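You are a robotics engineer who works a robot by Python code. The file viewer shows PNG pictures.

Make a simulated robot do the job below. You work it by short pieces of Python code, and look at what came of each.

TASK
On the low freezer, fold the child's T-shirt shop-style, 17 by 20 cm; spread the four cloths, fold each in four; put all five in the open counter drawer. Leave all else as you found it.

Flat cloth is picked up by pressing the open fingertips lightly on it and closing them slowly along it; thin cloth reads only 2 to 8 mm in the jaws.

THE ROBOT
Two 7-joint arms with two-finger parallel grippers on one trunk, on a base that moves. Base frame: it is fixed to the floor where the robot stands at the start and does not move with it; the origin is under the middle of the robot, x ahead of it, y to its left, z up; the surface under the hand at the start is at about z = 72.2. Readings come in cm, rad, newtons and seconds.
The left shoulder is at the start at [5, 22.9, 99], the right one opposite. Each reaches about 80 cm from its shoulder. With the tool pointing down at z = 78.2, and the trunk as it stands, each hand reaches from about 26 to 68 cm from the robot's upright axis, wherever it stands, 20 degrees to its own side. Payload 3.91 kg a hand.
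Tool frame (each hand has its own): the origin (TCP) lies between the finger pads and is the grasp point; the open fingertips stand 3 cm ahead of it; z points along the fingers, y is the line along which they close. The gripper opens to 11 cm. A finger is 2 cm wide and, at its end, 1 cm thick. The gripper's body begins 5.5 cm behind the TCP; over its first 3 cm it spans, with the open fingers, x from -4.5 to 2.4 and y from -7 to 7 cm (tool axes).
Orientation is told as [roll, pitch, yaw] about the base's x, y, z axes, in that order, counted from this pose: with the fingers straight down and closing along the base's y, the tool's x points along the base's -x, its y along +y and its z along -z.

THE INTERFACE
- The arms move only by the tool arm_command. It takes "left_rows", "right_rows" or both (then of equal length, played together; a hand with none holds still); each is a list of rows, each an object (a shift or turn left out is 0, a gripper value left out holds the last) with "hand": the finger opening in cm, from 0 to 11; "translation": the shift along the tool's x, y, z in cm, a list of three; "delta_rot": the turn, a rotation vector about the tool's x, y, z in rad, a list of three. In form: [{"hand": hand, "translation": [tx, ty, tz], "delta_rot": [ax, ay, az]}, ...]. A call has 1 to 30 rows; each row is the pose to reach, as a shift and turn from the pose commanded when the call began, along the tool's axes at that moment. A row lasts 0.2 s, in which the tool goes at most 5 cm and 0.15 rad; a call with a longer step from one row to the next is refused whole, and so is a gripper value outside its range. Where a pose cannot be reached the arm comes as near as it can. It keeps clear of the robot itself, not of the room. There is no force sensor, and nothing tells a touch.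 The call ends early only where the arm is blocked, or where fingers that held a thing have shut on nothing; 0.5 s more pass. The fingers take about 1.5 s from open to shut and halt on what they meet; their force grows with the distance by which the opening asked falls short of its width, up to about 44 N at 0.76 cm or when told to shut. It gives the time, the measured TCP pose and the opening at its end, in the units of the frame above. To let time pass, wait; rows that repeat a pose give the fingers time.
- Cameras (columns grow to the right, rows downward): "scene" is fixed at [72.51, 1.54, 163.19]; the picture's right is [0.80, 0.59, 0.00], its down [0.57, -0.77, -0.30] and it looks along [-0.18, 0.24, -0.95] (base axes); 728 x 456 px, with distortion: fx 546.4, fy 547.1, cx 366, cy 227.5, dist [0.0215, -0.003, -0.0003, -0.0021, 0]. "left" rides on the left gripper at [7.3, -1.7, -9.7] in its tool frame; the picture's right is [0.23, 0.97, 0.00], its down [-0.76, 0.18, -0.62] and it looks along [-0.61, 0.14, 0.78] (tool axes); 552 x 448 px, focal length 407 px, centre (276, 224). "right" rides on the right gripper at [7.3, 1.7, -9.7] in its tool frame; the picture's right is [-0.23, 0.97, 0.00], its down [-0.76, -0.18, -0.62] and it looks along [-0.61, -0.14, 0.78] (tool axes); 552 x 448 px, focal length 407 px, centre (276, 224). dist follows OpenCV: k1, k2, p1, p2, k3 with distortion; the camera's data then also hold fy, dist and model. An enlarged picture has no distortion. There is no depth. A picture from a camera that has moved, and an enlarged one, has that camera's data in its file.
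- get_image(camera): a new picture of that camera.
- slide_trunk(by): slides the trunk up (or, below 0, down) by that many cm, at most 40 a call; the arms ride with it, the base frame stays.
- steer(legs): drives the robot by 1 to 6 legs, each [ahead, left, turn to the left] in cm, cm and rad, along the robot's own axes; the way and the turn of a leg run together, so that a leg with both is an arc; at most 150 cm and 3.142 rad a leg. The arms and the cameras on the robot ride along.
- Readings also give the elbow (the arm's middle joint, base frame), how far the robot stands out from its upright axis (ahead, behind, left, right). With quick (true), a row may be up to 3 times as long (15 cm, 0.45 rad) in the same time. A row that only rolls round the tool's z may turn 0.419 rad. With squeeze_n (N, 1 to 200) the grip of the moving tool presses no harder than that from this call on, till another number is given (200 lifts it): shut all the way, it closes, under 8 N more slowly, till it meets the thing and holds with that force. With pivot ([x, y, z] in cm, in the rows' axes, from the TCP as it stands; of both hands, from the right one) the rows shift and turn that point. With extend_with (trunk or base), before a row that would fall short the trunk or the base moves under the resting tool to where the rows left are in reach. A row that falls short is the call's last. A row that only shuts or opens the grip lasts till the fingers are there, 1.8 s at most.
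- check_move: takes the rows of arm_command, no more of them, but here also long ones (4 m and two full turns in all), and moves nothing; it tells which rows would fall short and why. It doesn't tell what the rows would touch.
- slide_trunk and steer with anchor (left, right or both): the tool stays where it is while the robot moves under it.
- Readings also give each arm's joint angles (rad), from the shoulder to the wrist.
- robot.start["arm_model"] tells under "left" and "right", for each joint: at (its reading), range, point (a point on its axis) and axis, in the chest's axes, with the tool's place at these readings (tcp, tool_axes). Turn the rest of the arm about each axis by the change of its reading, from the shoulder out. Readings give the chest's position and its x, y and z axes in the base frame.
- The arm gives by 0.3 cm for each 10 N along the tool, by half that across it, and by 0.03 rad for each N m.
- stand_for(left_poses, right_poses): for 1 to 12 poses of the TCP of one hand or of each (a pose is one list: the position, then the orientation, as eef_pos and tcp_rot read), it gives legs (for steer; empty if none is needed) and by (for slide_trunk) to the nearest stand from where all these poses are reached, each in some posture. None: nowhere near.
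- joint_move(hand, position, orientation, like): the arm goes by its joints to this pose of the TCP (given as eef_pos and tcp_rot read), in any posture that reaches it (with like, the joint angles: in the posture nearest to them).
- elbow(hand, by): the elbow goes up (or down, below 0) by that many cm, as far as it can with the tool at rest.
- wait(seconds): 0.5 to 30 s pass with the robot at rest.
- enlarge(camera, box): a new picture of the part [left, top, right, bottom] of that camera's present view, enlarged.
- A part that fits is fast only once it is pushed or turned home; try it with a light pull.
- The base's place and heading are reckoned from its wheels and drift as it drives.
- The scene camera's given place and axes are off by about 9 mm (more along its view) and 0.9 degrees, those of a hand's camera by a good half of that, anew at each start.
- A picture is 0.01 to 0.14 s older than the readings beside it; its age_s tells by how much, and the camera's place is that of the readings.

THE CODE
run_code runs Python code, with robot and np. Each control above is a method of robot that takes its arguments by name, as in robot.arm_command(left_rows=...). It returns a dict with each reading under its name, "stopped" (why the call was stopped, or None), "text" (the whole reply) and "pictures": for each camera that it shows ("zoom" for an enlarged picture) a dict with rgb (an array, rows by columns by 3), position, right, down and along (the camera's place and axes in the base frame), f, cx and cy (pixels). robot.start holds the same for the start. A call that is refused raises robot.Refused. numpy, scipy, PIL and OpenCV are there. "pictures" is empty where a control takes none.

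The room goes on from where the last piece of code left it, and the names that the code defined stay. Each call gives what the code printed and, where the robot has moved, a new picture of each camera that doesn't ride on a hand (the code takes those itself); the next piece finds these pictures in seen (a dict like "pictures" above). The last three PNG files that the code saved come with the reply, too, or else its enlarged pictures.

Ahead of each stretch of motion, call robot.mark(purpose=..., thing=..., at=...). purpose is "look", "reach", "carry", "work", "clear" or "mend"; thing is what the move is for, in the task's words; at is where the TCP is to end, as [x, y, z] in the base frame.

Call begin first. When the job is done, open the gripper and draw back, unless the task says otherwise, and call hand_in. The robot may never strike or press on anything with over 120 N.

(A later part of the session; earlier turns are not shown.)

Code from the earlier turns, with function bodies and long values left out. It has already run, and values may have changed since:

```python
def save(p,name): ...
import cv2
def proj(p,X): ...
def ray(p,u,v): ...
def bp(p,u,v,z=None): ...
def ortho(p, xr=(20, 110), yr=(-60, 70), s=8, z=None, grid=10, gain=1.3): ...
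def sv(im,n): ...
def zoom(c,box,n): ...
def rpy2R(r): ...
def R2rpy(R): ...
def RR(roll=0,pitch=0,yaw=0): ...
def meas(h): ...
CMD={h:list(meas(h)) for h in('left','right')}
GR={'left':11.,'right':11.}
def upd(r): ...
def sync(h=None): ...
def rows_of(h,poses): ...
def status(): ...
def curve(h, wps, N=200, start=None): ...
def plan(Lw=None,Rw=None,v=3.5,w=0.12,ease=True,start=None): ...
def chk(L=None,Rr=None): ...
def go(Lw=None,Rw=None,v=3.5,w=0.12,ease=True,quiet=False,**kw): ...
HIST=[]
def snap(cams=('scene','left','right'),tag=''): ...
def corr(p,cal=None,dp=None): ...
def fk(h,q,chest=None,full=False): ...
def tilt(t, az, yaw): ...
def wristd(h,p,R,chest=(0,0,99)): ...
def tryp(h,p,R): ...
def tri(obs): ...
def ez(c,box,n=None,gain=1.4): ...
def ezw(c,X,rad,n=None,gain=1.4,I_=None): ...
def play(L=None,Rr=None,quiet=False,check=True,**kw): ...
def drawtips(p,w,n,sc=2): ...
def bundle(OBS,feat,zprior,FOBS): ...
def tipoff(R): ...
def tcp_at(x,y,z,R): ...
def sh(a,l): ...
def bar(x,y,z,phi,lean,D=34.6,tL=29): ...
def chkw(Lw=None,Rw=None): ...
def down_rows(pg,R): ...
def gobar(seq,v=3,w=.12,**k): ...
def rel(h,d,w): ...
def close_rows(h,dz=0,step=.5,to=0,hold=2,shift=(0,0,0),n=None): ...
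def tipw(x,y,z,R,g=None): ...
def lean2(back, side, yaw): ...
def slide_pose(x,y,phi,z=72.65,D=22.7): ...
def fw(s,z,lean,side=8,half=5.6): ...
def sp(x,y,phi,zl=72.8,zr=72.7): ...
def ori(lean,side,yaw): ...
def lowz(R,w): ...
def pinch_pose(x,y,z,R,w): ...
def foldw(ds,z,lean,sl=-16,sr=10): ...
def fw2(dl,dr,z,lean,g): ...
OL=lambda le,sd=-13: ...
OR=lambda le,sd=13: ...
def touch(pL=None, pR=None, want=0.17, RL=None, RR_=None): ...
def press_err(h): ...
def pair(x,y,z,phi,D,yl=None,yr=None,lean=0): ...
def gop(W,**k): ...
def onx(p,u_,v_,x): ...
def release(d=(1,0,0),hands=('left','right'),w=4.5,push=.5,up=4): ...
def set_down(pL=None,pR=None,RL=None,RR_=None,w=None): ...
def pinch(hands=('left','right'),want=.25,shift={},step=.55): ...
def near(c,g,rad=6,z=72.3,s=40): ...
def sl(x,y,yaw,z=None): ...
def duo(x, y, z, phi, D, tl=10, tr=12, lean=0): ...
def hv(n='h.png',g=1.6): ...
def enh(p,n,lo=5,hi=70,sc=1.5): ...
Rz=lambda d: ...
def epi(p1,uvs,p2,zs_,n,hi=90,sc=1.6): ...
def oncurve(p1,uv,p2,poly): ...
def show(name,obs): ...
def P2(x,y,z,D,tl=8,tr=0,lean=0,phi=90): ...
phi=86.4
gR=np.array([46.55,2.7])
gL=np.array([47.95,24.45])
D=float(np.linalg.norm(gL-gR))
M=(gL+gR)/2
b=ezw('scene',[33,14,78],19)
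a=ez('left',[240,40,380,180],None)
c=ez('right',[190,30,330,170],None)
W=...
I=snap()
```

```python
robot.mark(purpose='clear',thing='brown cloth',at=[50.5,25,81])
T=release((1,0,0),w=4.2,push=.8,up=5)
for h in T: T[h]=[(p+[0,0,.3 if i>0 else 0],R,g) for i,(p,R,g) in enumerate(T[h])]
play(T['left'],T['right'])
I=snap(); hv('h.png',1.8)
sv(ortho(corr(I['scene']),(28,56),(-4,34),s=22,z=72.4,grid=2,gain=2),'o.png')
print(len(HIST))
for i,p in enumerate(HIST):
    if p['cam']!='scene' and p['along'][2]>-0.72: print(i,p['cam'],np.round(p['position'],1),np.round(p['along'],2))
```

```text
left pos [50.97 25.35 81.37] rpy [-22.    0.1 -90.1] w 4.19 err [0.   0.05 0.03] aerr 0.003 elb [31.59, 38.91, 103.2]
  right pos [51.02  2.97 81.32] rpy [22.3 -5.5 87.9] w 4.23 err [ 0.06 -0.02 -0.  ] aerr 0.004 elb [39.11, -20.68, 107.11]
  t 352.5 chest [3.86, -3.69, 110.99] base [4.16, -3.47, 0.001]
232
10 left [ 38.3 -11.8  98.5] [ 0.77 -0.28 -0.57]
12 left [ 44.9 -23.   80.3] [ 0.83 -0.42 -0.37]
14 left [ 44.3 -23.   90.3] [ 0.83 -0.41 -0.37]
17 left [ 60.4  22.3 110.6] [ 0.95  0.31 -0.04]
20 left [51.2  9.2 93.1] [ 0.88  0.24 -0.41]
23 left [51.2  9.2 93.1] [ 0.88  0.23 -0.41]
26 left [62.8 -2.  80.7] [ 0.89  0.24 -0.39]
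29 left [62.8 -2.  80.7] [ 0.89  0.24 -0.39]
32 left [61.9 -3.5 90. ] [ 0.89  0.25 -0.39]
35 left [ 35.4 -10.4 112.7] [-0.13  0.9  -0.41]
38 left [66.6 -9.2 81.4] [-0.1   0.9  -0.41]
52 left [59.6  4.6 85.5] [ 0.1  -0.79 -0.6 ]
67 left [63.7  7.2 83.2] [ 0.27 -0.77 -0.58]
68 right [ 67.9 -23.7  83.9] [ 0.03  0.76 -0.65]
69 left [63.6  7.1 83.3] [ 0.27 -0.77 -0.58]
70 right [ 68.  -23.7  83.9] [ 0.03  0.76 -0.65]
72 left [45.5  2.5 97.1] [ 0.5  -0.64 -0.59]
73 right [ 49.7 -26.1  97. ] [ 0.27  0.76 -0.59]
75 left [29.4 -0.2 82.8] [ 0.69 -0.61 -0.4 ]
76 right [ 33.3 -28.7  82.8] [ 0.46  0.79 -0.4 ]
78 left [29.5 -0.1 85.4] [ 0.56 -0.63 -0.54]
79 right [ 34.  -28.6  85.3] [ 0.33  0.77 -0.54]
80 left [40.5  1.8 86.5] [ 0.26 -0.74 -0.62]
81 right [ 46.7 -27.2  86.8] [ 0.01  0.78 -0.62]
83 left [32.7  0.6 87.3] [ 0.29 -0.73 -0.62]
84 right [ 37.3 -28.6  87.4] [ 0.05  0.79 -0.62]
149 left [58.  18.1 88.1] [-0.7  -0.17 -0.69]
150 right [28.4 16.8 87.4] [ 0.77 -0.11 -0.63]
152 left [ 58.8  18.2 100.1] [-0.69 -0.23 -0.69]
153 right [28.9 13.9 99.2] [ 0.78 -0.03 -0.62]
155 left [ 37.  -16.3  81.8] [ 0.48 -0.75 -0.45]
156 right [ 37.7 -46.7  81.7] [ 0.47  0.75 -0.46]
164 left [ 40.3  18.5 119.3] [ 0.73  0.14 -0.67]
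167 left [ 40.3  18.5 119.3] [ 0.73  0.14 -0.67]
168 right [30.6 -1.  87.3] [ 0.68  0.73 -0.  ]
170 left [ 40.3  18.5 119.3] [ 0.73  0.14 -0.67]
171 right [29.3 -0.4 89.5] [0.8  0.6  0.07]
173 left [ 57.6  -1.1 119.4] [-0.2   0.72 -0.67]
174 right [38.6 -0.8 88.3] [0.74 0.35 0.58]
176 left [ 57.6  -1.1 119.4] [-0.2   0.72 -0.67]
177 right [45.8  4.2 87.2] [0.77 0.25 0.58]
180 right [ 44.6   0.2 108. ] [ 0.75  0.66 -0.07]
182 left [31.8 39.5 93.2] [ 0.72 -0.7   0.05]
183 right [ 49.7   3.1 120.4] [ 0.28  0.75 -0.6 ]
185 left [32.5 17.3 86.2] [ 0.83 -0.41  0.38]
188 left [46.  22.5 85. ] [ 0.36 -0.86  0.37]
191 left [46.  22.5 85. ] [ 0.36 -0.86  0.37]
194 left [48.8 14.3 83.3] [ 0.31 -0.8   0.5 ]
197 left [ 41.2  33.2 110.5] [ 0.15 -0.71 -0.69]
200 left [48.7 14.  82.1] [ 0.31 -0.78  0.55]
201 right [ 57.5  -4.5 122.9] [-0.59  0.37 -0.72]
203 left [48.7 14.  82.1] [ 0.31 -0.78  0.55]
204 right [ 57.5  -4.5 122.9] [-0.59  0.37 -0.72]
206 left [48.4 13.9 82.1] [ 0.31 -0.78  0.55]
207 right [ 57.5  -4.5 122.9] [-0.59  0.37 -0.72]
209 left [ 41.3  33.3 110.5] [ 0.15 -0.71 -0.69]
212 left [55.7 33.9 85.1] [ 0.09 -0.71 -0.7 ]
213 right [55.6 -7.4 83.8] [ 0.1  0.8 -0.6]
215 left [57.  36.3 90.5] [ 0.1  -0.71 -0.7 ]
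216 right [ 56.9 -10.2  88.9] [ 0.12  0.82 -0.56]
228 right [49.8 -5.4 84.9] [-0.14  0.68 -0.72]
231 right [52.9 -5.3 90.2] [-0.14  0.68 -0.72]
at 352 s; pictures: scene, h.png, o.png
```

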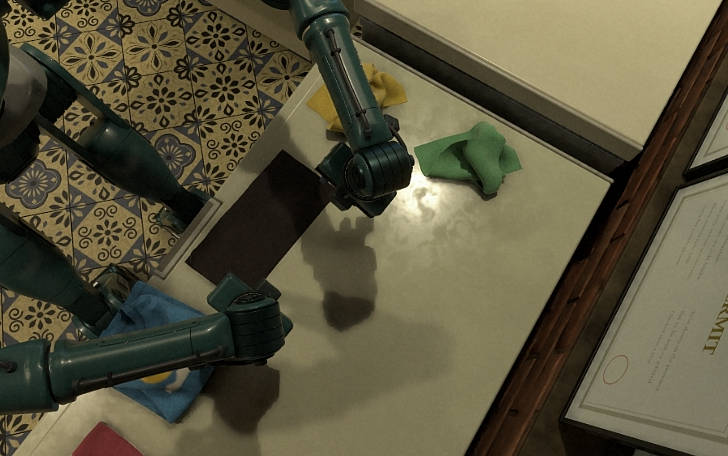

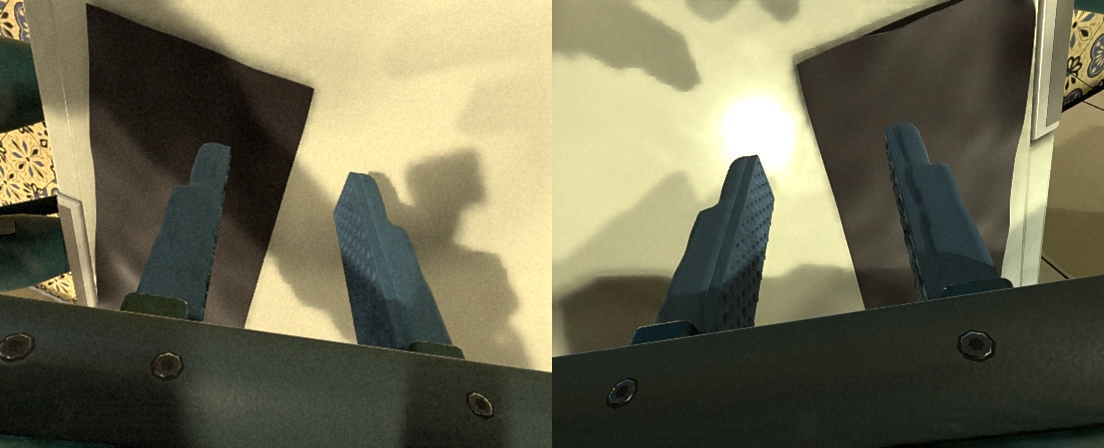

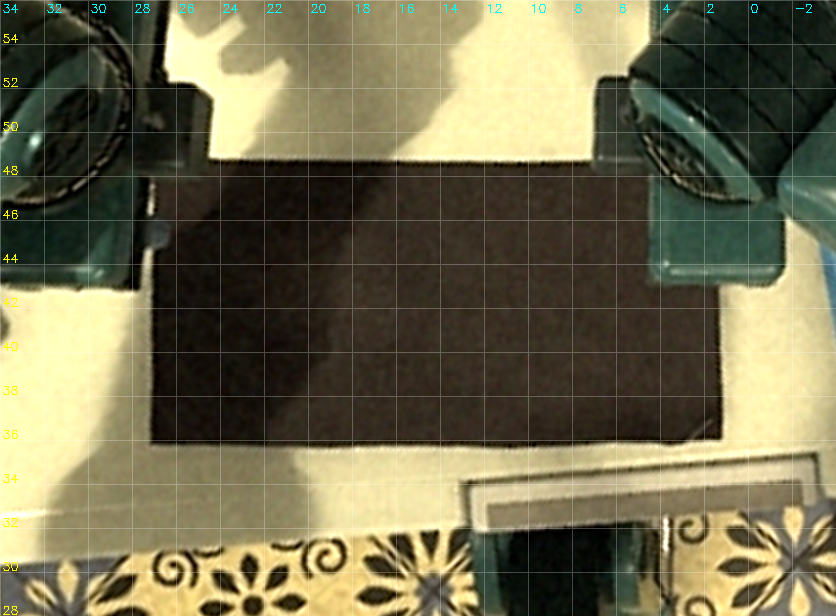

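```python
def mont(ids,n,g=1.8,rot=True,cols=3):
    ims=[]
    for i in ids:
        im=np.clip(HIST[i]['rgb']*float(g),0,255).astype(np.uint8)
        if rot: im=np.ascontiguousarray(im[::-1,::-1])
        cv2.putText(im,str(i),(5,440),0,.8,(255,0,0),2); ims.append(im)
    while len(ims)%cols: ims.append(np.zeros_like(ims[0]))
    sv(np.vstack([np.hstack(ims[k:k+cols]) for k in range(0,len(ims),cols)]),n)
mont([35,38,149,152,209,210],'m.png')
mont([79,84,173,197,183,225],'m2.png')
```

```text
at 352 s; pictures: m.png, m2.png
```

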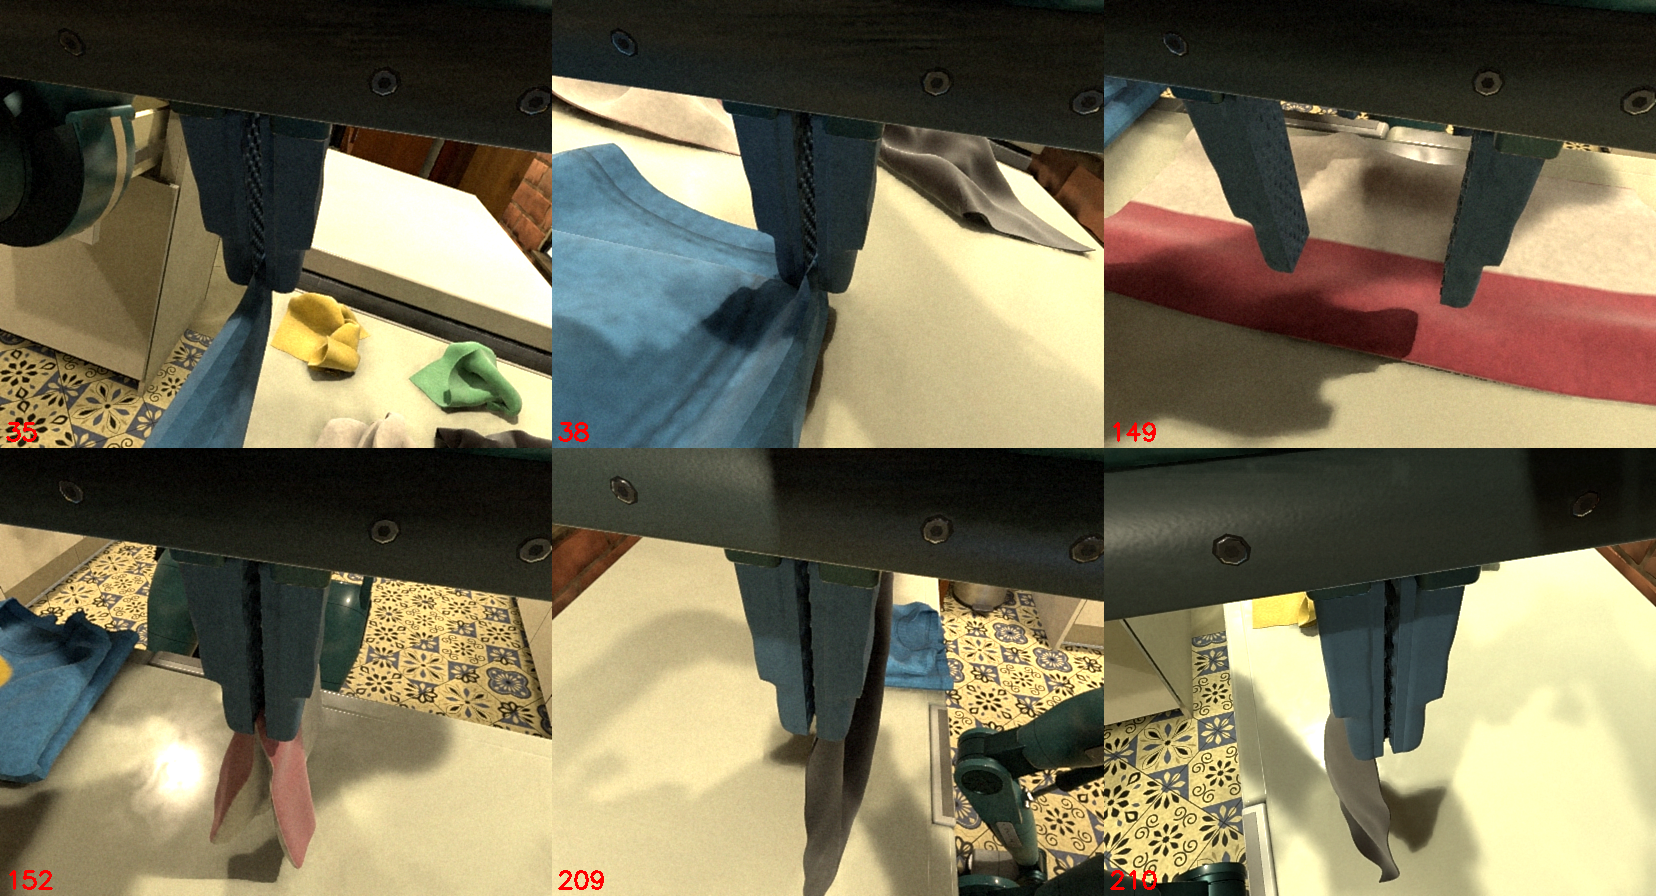

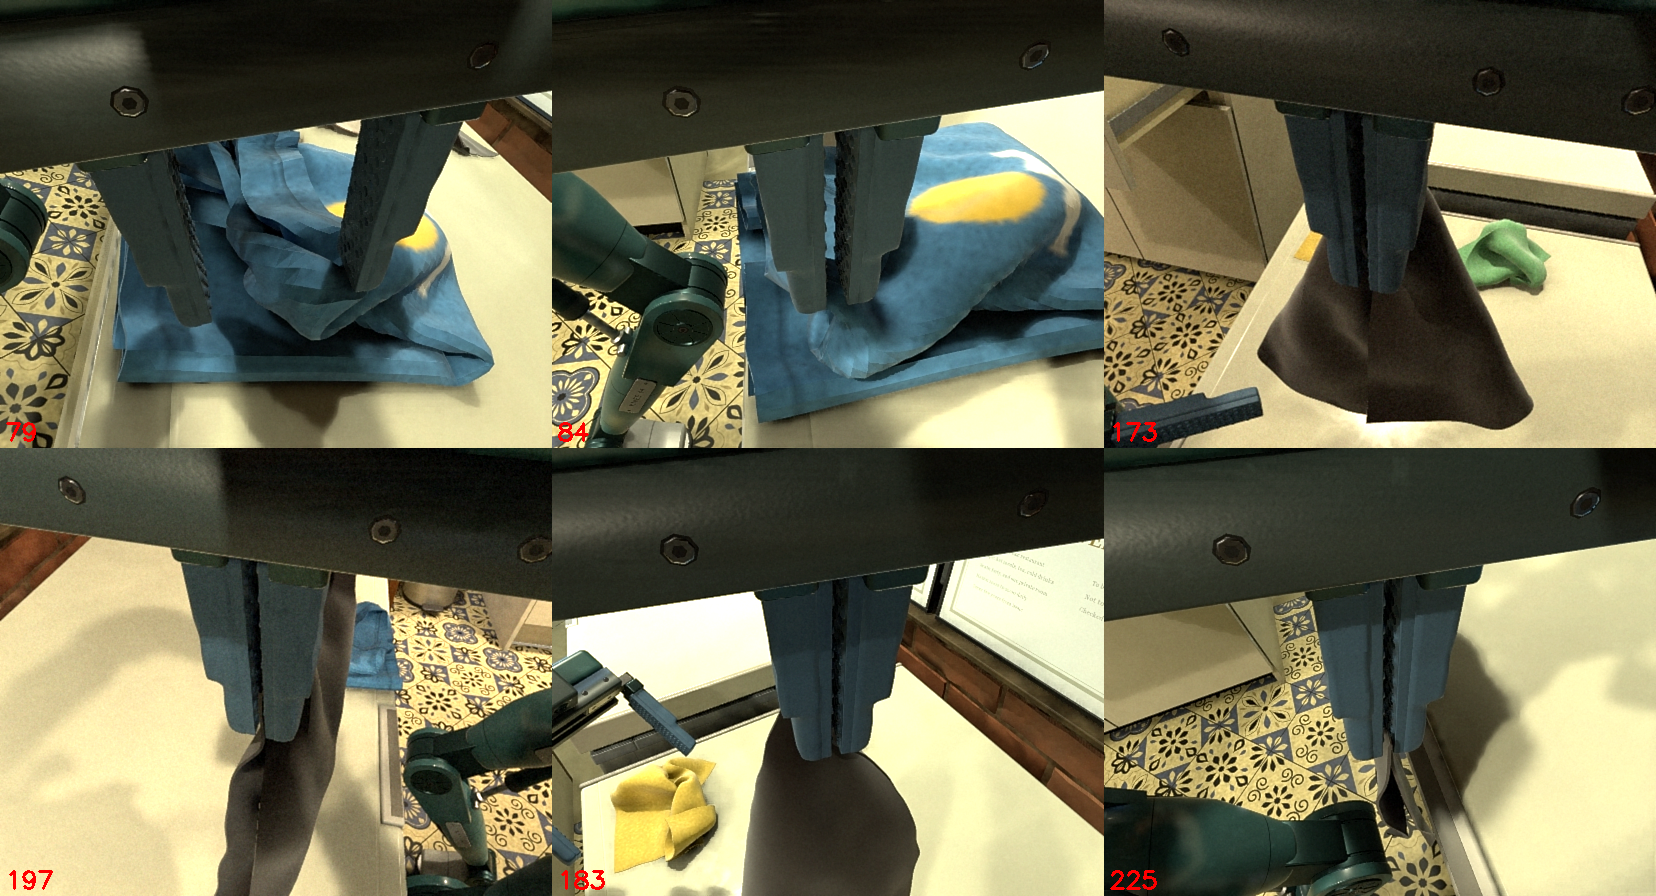

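```python
def crop(i,box,sc=4,g=2.0,rot=True):
    im=np.clip(HIST[i]['rgb']*float(g),0,255).astype(np.uint8)
    if rot: im=np.ascontiguousarray(im[::-1,::-1])
    return cv2.resize(im[box[1]:box[3],box[0]:box[2]],None,fx=sc,fy=sc,interpolation=cv2.INTER_CUBIC)
sv(np.hstack([crop(35,[0,70,230,400],3),crop(173,[0,70,230,400],3)]),'m.png')
print(HIST[35]['base'],HIST[173]['base'])
for i,(u,v) in ((35,(143,383)),(173,(163,279))):
    p=corr(HIST[i]); print(i,[np.round(bp(p,551-u,447-v,z),1) for z in (0,5,10)])
```

```text
[4.17, -3.47, 0.001] [4.17, -3.47, 0.001]
35 [array([-3.7, 80. ,  0. ]), array([-2. , 75.9,  5. ]), array([-0.2, 71.9, 10. ])]
173 [array([-8.2, 81. , -0. ]), array([-5.5, 77.6,  5. ]), array([-2.7, 74.1, 10. ])]
at 352 s; pictures: m.png
```

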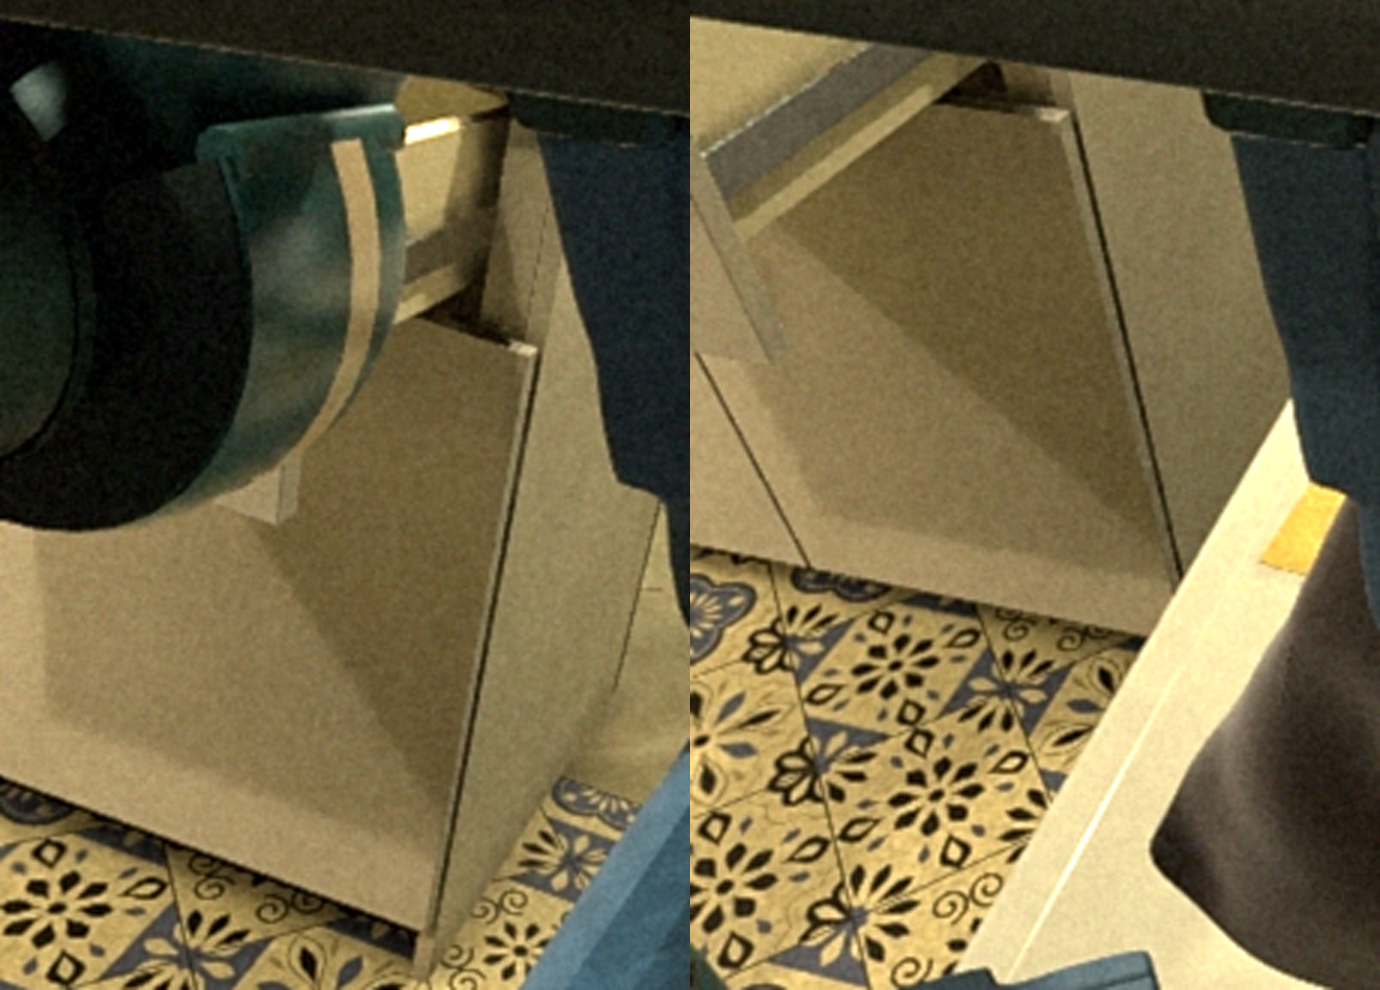

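```python
p35,p173=corr(HIST[35]),corr(HIST[173])
f35=lambda u,v:(p35,551-(u/3),447-(70+v/3)); f173=lambda u,v:(p173,551-((u-690)/3),447-(70+v/3))
print('door top right',tri([f35(536,352),f173(1068,118)]))
print('drawer front bottom right',tri([f35(278,523),f173(768,362)]))
X,_=tri([f35(536,352),f173(1068,118)])
for nm,uv in dict(side_top=(505,115),side_bot=(480,288)).items():
    d=ray(*f35(*uv)); t=(X[1]+2-p35['position'][1])/d[1]; print(nm,np.round(p35['position']+t*d,1))
```

```text
door top right (array([-1.35017207, 73.72957268, 73.38625276]), [0.17, 0.17])
drawer front bottom right (array([ 1.12760544, 39.43577289, 74.55245879]), [0.01, 0.01])
side_top [-8.3 75.7 90.3]
side_bot [-8.  75.7 76.2]
at 352 s; pictures: none, as the robot has not moved
```

```python
from scipy.spatial import cKDTree
def gpts(h,w=5.2):
    P=[]
    for x in np.linspace(-4.5,2.4,5):
        for y in np.linspace(-7,7,9):
            for z in(-5.5,-8.5,-10.5): P.append([x,y,z])
    for s_ in(-1,1):
        for z in np.linspace(-5.5,2.95,6):
            for x in(-1,1):
                for t_ in(0,1.2): P.append([x,s_*(w/2+t_),z])
    for z in np.linspace(-11,-23,5):
        for a_ in np.linspace(0,6.28,12,endpoint=False): P.append([4.8*np.cos(a_),4.8*np.sin(a_),z])
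    cy=-1.7 if h=='left' else 1.7
    for dx in(-2,2.2):
        for dy in(-2.3,2.3):
            for dz in(1,-3): P.append([7.3+dx,cy+dy,-9.7+dz])
    return np.array(P)
def hh(L,Rr):
    out=[];wl,wr=GR['left'],GR['right']
    n=len(L) if L else len(Rr)
    for i in range(n):
        a_=L[i] if L else (*CMD['left'],None); b_=Rr[i] if Rr else (*CMD['right'],None)
        wl=a_[2] if a_[2] is not None else wl; wr=b_[2] if b_[2] is not None else wr
        out.append(cKDTree(gpts('left',wl)@a_[1].T+a_[0]).query(gpts('right',wr)@b_[1].T+b_[0])[0].min())
    return np.round(out,1)
def lowest(h,T):
    w=GR[h];o=[]
    for p,R,g in T:
        w=g if g is not None else w; o.append((gpts(h,w)@R.T+p)[:,2].min())
    return np.round(o,1)
gL=np.array([47.3,14.25]); gR=np.array([37.2,14.65])
RL=tilt(8,180,-180); RRr=tilt(13,0,0)
pL=pinch_pose(*gL,72.45,RL,5.2); pR=pinch_pose(*gR,72.45,RRr,5.2)
Lw=[(np.array([50.5,21,81.5]),RR(-10,0,-135),4.8),(pL+[0,0,3],RL,5.2)]
Rw=[(np.array([41,6,81.5]),tilt(5,45,42),4.8),(pR+[0,0,3],RRr,5.2)]
L,Rr=plan(Lw,Rw,v=3,w=.13); t=chk(L,Rr); print(t,len(L),hh(L,Rr),lowest('left',L),lowest('right',Rr))
if 'every row' in t and hh(L,Rr).min()>2:
    robot.mark(purpose='reach',thing='brown cloth',at=list(np.round(pL,1)))
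    play(L,Rr)
    I=snap(); hv('h.png',1.6)
    o1=ortho(corr(I['left']),(32,54),(-2,30),s=20,z=72.4,grid=2,gain=1.8); o2=ortho(corr(I['right']),(32,54),(-2,30),s=20,z=72.4,grid=2,gain=1.8)
    sv(np.hstack([o1,o2]),'o.png')
```

```text
every row is in reach 15 [13.7 13.2 12.5 11.8 11.  10.2  9.3  8.4  7.7  6.8  5.9  5.2  4.6  4.3  4.4] [77.4 77.5 77.6 77.6 77.7 77.8 77.9 78.  77.9 77.6 77.2 76.7 76.2 75.6 75.4] [77.3 77.5 77.6 77.8 78.  78.1 78.3 78.5 78.3 78.  77.5 76.9 76.3 75.7 75.4]
  left pos [47.72 14.19 78.47] rpy [ -0.1  -7.7 179.9] w 5.09 err [ 0.01 -0.06 -0.03] aerr 0.006 elb [32.11, 37.7, 101.98]
  right pos [36.59 14.65 78.57] rpy [  0.1 -13.   -0.1] w 5.13 err [ 0.05 -0.    0.03] aerr 0.002 elb [36.69, -13.3, 107.31]
  t 355.9 chest [3.85, -3.7, 110.99] base [4.17, -3.47, 0.001]
at 356 s; pictures: scene, h.png, o.png
```

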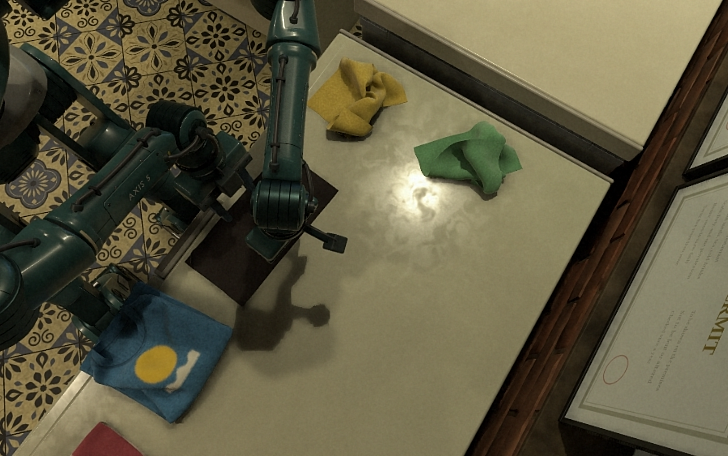

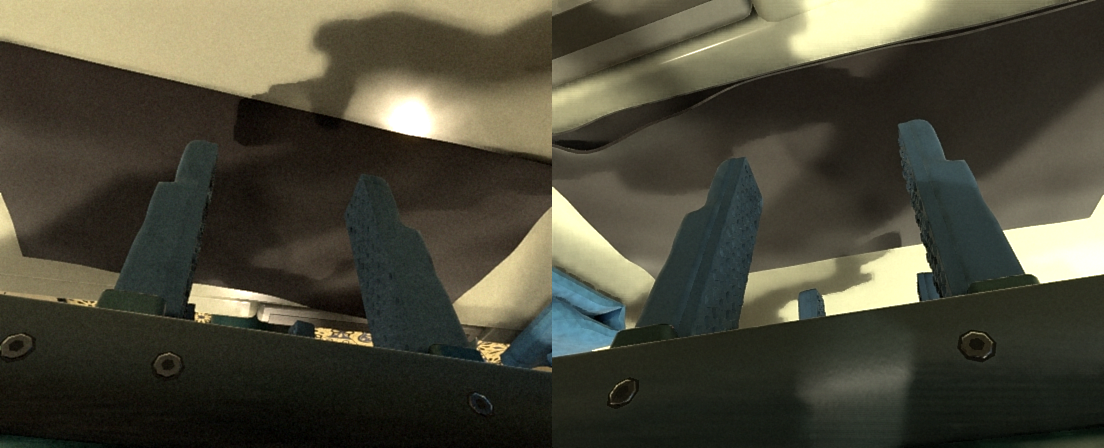

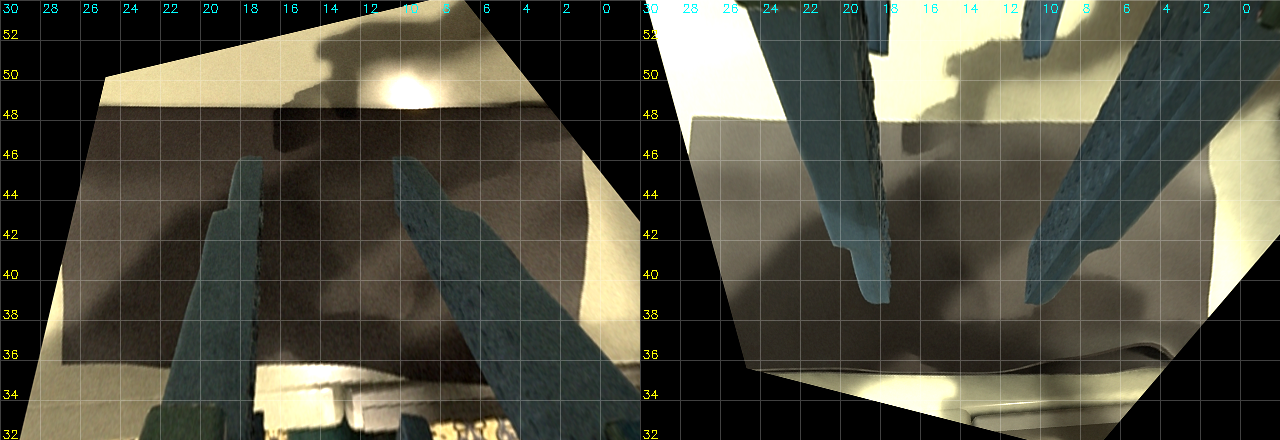

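```python
sync()
gL=np.array([47.3,14.0]); gR=np.array([36.85,14.5])
pL=pinch_pose(*gL,72.45,RL,5.2); pR=pinch_pose(*gR,72.45,RRr,5.2)
robot.mark(purpose='reach',thing='brown cloth',at=list(np.round(pL,1)))
set_down(pL,pR,RL,RRr)
ok=pinch(); print(ok)
I=snap(); hv('h.png',1.6)
```

```text
left press 0.15 dz -0.10 z 75.65
right press 0.22 dz -0.03 z 75.76
  left pos [47.72 14.03 75.64] rpy [  0.1  -8.1 179.8] w 0.61 err [0.01 0.03 0.24] aerr 0.004 elb [32.09, 37.09, 100.71]
  right pos [36.17 14.55 75.77] rpy [  0.1 -12.9  -0.1] w 0.52 err [-0.02  0.05  0.26] aerr 0.003 elb [36.1, -13.91, 103.09]
  t 366.2 chest [3.81, -3.72, 110.94] base [4.17, -3.47, 0.001]
True
at 366 s; pictures: scene, h.png
```

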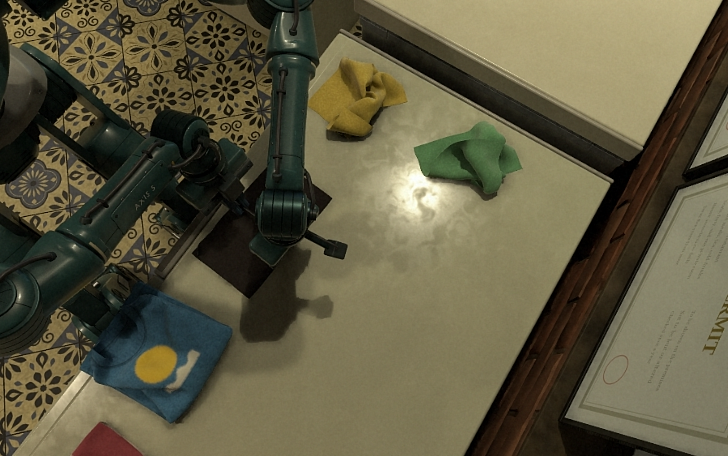

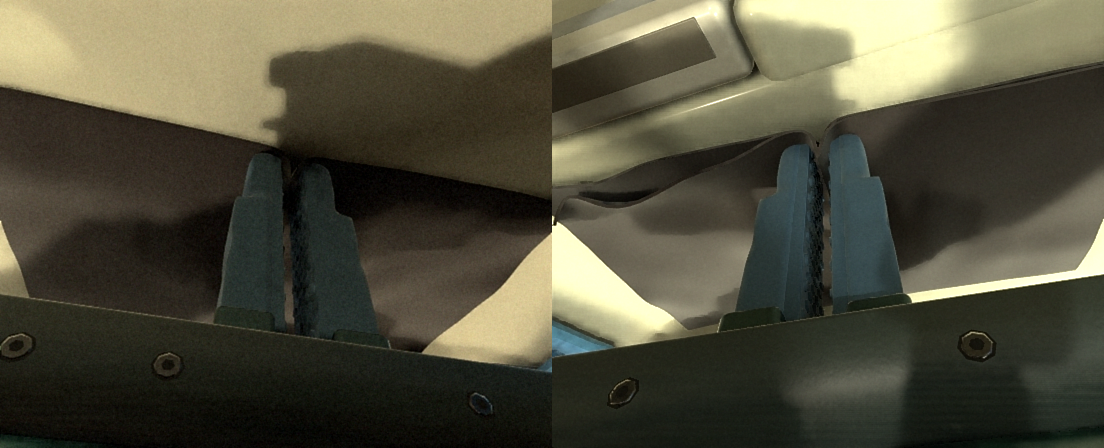

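```python
def DU(x,y,z,phi,D,lean=0,tl=8,tr=13): return duo(x,y,z,phi,D,tl,tr,lean)
W=[DU(42.1,14.25,77,0,10.45),DU(42.5,14,85,0,10.4),DU(55,5,88,45,10.0,8),DU(68,-10.5,85,90,9.7,24)]
W2=[DU(66.5,-10.5,82.3,90,9.7,24),DU(63,-10.5,79,90,9.7,24),DU(59.8,-10.5,75.5,90,9.7,23),DU(57.2,-10.5,73.5,90,9.7,22)]
L,Rr=plan([w[0] for w in W],[w[1] for w in W],v=2.8,w=.11); t=chk(L,Rr); print(t,len(L),hh(L,Rr))
print(chkw([w[0] for w in W+W2],[w[1] for w in W+W2]))
for h,k in(('left',0),('right',1)):
    P=gpts(h,.5)@W2[-1][k][1].T+W2[-1][k][0]; m=P[:,0]<53.5; print(h,P[m][:,2].min())
```

```text
every row is in reach 22 [4.7 4.7 4.7 4.7 4.7 4.6 4.3 4.1 3.9 3.9 4.  4.1 4.3 4.4 4.5 4.5 4.4 4.3 4.2 4.1 4.  3.9]
every row is in reach
left 78.32651689531356
right 78.01108410665108
at 366 s; pictures: scene
```

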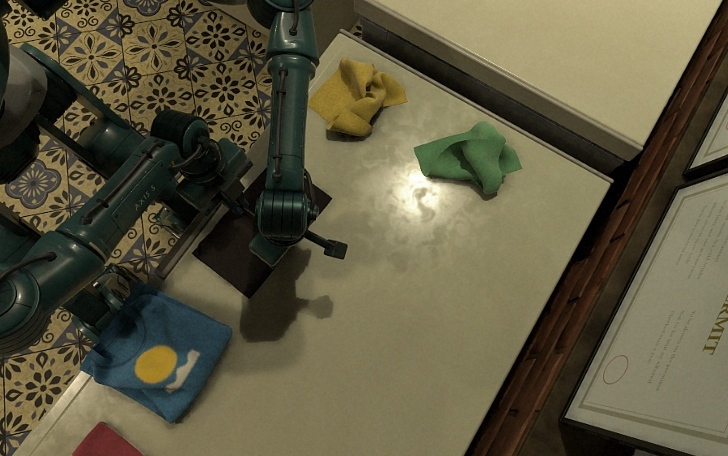

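```python
robot.mark(purpose='work',thing='brown cloth',at=[67,-5.5,88])
play(L,Rr)
upd(robot.wait(seconds=.5))
I=snap(); hv('h.png',1.8)
a=ez('left',[220,30,380,190],None); enh(a,'l.png',hi=110,sc=1.2)
c=ez('right',[180,20,340,180],None); enh(c,'r.png',hi=110,sc=1.2)
```

```text
left pos [66.88 -5.32 87.58] rpy [ 24.   -7.2 -93.4] w 0.32 err [ 0.07 -0.08 -0.09] aerr 0.005 elb [39.3, 19.8, 104.91]
  right pos [ 66.86 -15.97  87.66] rpy [-24.3 -11.7  95.3] w 0.49 err [0.03 0.04 0.03] aerr 0.005 elb [37.0, -39.58, 109.3]
  t 371.1 chest [3.85, -3.71, 111.0] base [4.17, -3.47, 0.001]
at 372 s; pictures: scene, h.png, l.png, r.png
```

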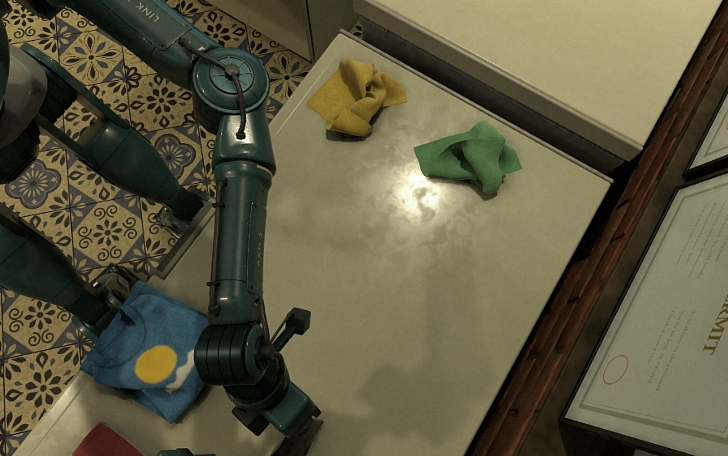

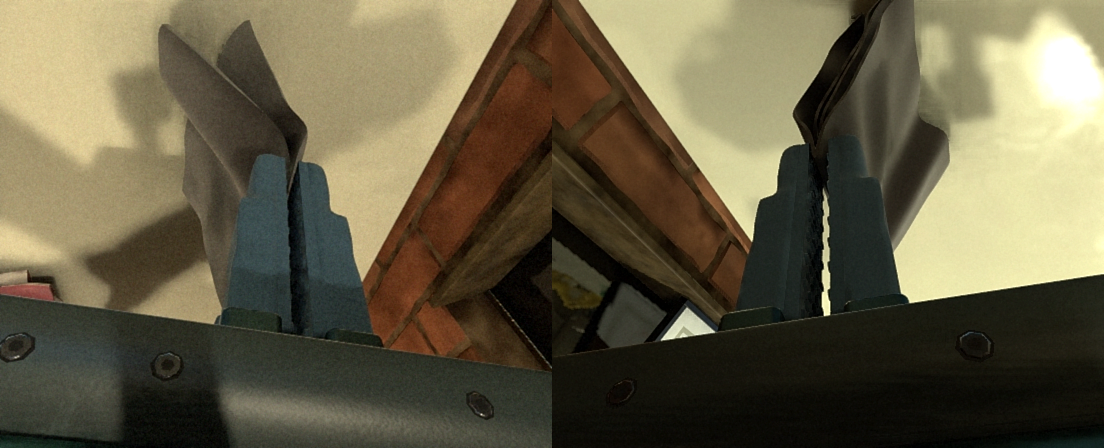

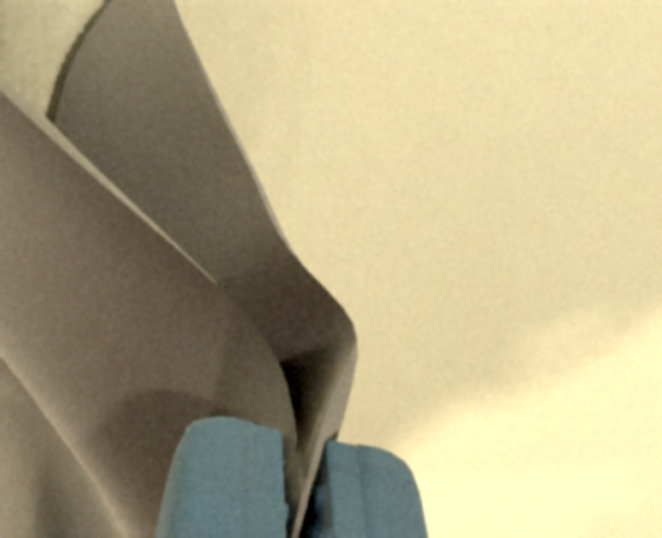

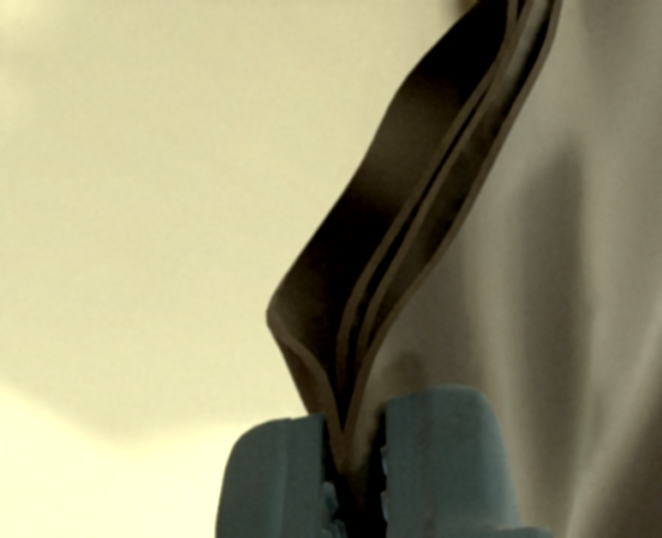

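```python
W2=[DU(72,-10.5,83.8,90,9.7,26),DU(68.8,-10.5,82,90,9.7,26),DU(65.3,-10.5,79,90,9.7,26),DU(62.2,-10.5,75.7,90,9.7,25),DU(59.4,-10.5,73.5,90,9.7,24)]
L1,R1=plan([W2[0][0]],[W2[0][1]],v=2)
L2,R2=plan([w[0] for w in W2[1:]],[w[1] for w in W2[1:]],v=2.2,start={'left':(L1[-1][0],L1[-1][1],0),'right':(R1[-1][0],R1[-1][1],0)}) if False else (None,None)
L,Rr=plan([w[0] for w in W2],[w[1] for w in W2],v=2.0); t=chk(L,Rr); print(t,len(L))
print(np.round([p+2.95*R[:,2] for p,R,g in L],1))
```

```text
every row is in reach 12
[[69.2 -5.6 84.9]
 [71.3 -5.6 84.4]
 [72.  -5.6 83.7]
 [70.4 -5.6 82.8]
 [68.4 -5.6 81.7]
 [66.9 -5.6 80.5]
 [65.5 -5.6 79.2]
 [64.1 -5.6 77.8]
 [62.8 -5.6 76.3]
 [61.4 -5.6 75. ]
 [59.9 -5.6 73.9]
 [59.4 -5.6 73.5]]
at 372 s; pictures: scene
```

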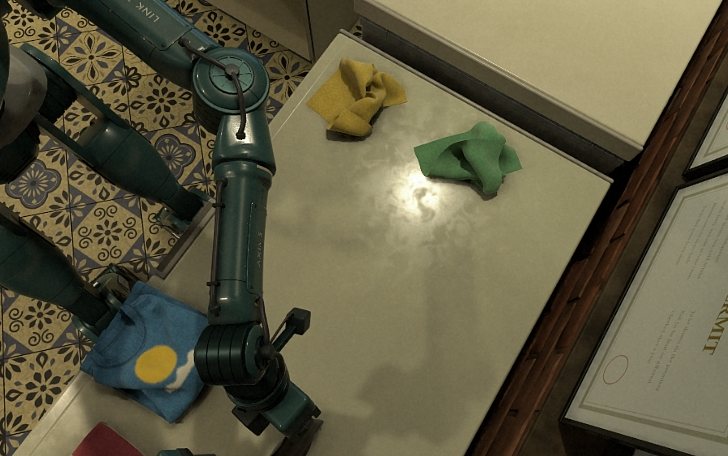

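```python
robot.mark(purpose='work',thing='brown cloth',at=[58.2,-5.3,76.2])
L,Rr=plan([w[0] for w in W2],[w[1] for w in W2],v=1.6)
play(L,Rr)
I=snap(); hv('h.png',1.8)
o1=ortho(corr(I['left']),(50,76),(-22,2),s=24,z=72.6,grid=2,gain=1.8); o2=ortho(corr(I['right']),(50,76),(-22,2),s=24,z=72.6,grid=2,gain=1.8)
sv(np.hstack([o1,o2]),'o.png')
```

```text
left pos [58.2  -5.25 76.21] rpy [ 24.5  -7.3 -93.5] w 0.34 err [-0.01 -0.01  0.04] aerr 0.006 elb [36.91, 23.7, 98.61]
  right pos [ 58.15 -15.98  76.23] rpy [-24.8 -11.6  95.5] w 0.5 err [-0.08  0.03  0.1 ] aerr 0.006 elb [34.59, -42.78, 104.7]
  t 375.0 chest [3.82, -3.71, 111.06] base [4.17, -3.47, 0.001]
at 375 s; pictures: scene, h.png, o.png
```

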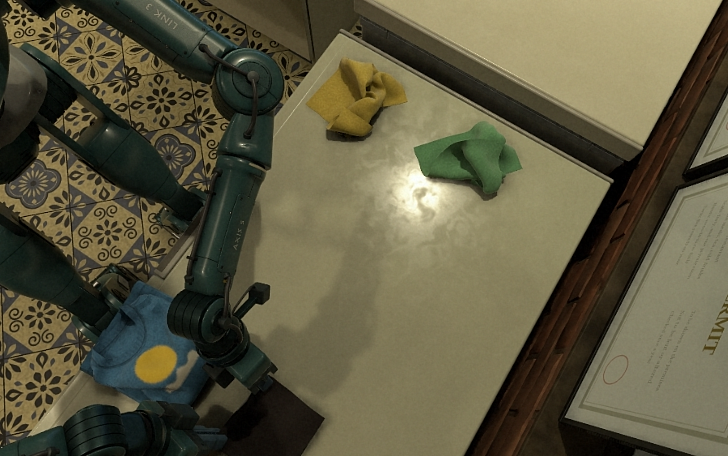

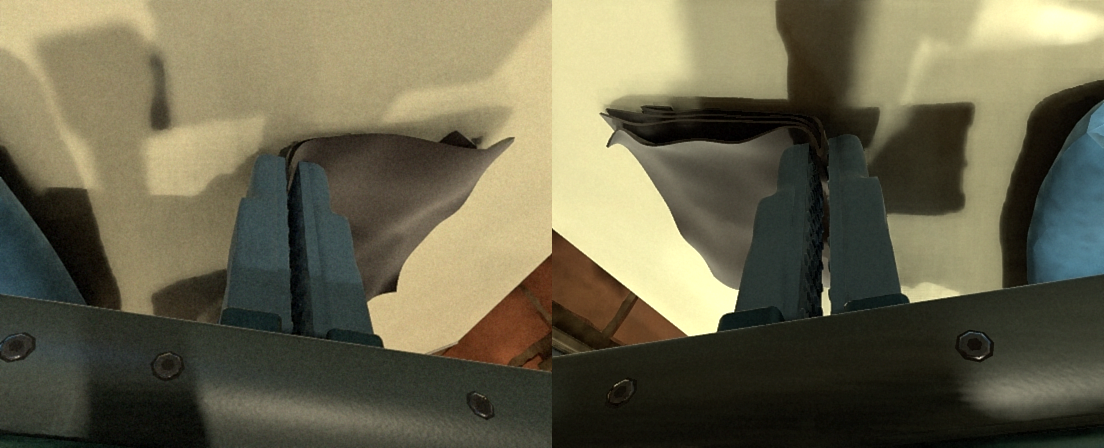

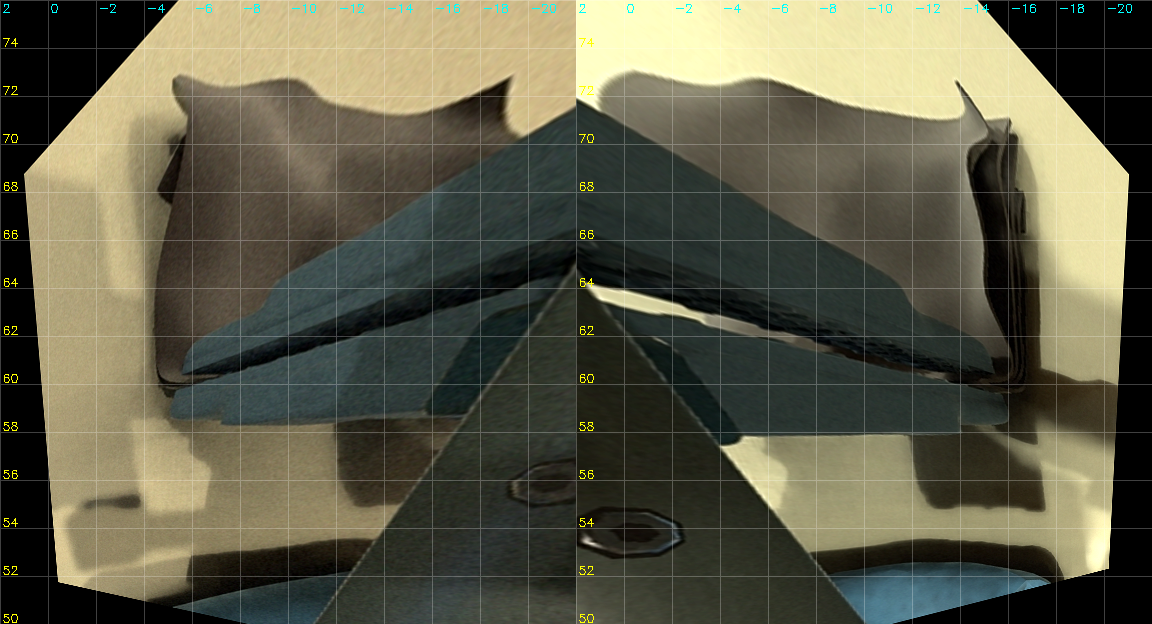

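```python
a=ez('left',[400,95,530,185],None); enh(a,'l.png',hi=90,sc=1.8)
c=ez('right',[35,75,175,175],None); enh(c,'r.png',hi=70,sc=1.8)
b=ez('scene',[225,370,345,456],None); enh(b,'s.png',hi=80,sc=1.3)
```

```text
at 375 s; pictures: l.png, r.png, s.png
```

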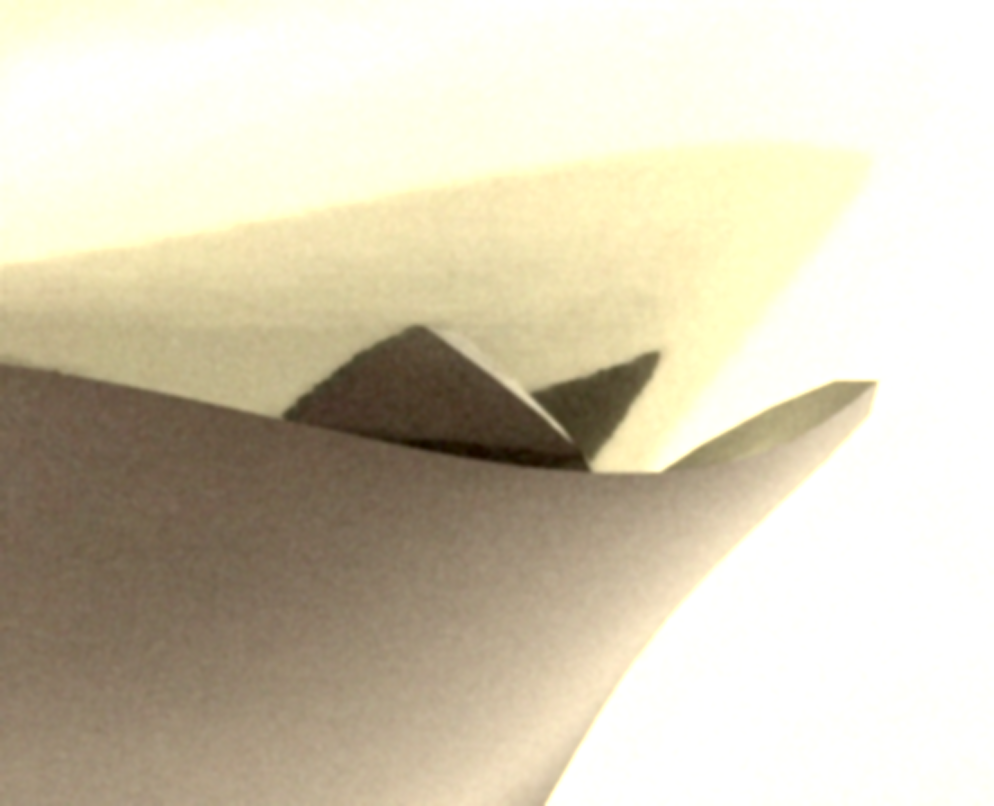

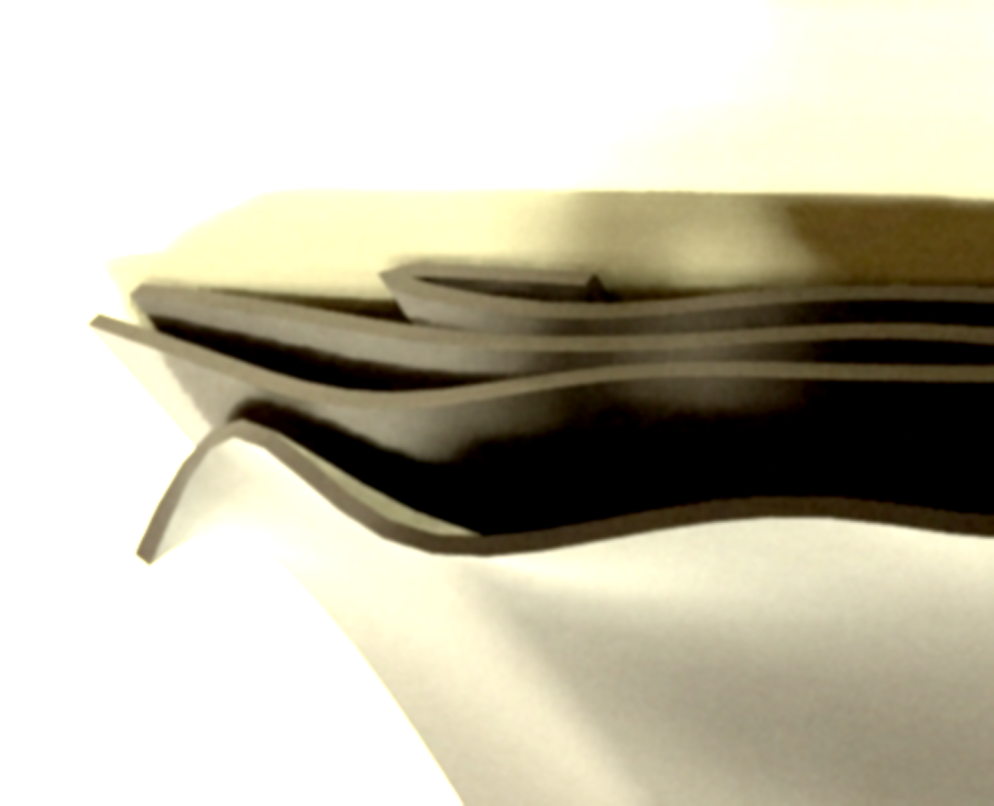

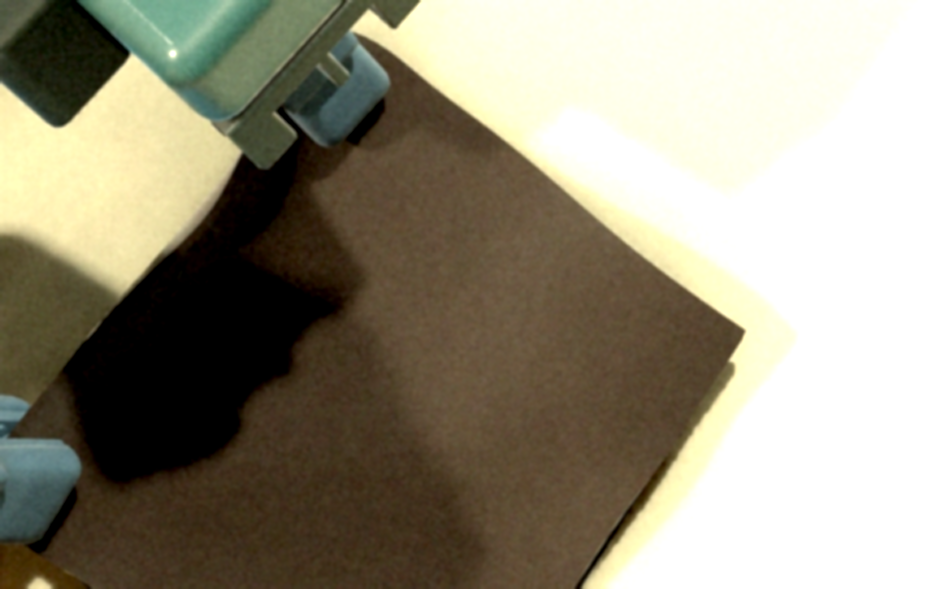

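```python
for yy in (20.5,14,8):
    W=[DU(62,-10,79,90,9.7,20),DU(63,-6,86,90,9.7,10),DU(50,yy-5,87,91,9.8,0),DU(29,yy,85.5,94,9.9,-18)]
    W3=[DU(29,yy,79,94,9.9,-20),DU(35,yy,76,94,9.9,-22),DU(42,yy,74.5,92,9.9,-22),DU(47,yy-1,73.5,88,9.9,-22)]
    print(yy,chkw([w[0] for w in W+W3],[w[1] for w in W+W3]))
```

```text
20.5 right hand would fall short: row 8 (row 8: joint 2 at its end (1 is at the shoulder); short by 1.0 cm and 0.017 rad; the last pose is in reach with the trunk moved by -30.0 cm; with extend_with the robot looks for a place from which the rows are in reach)
14 every row is in reach
8 every row is in reach
at 375 s; pictures: scene
```

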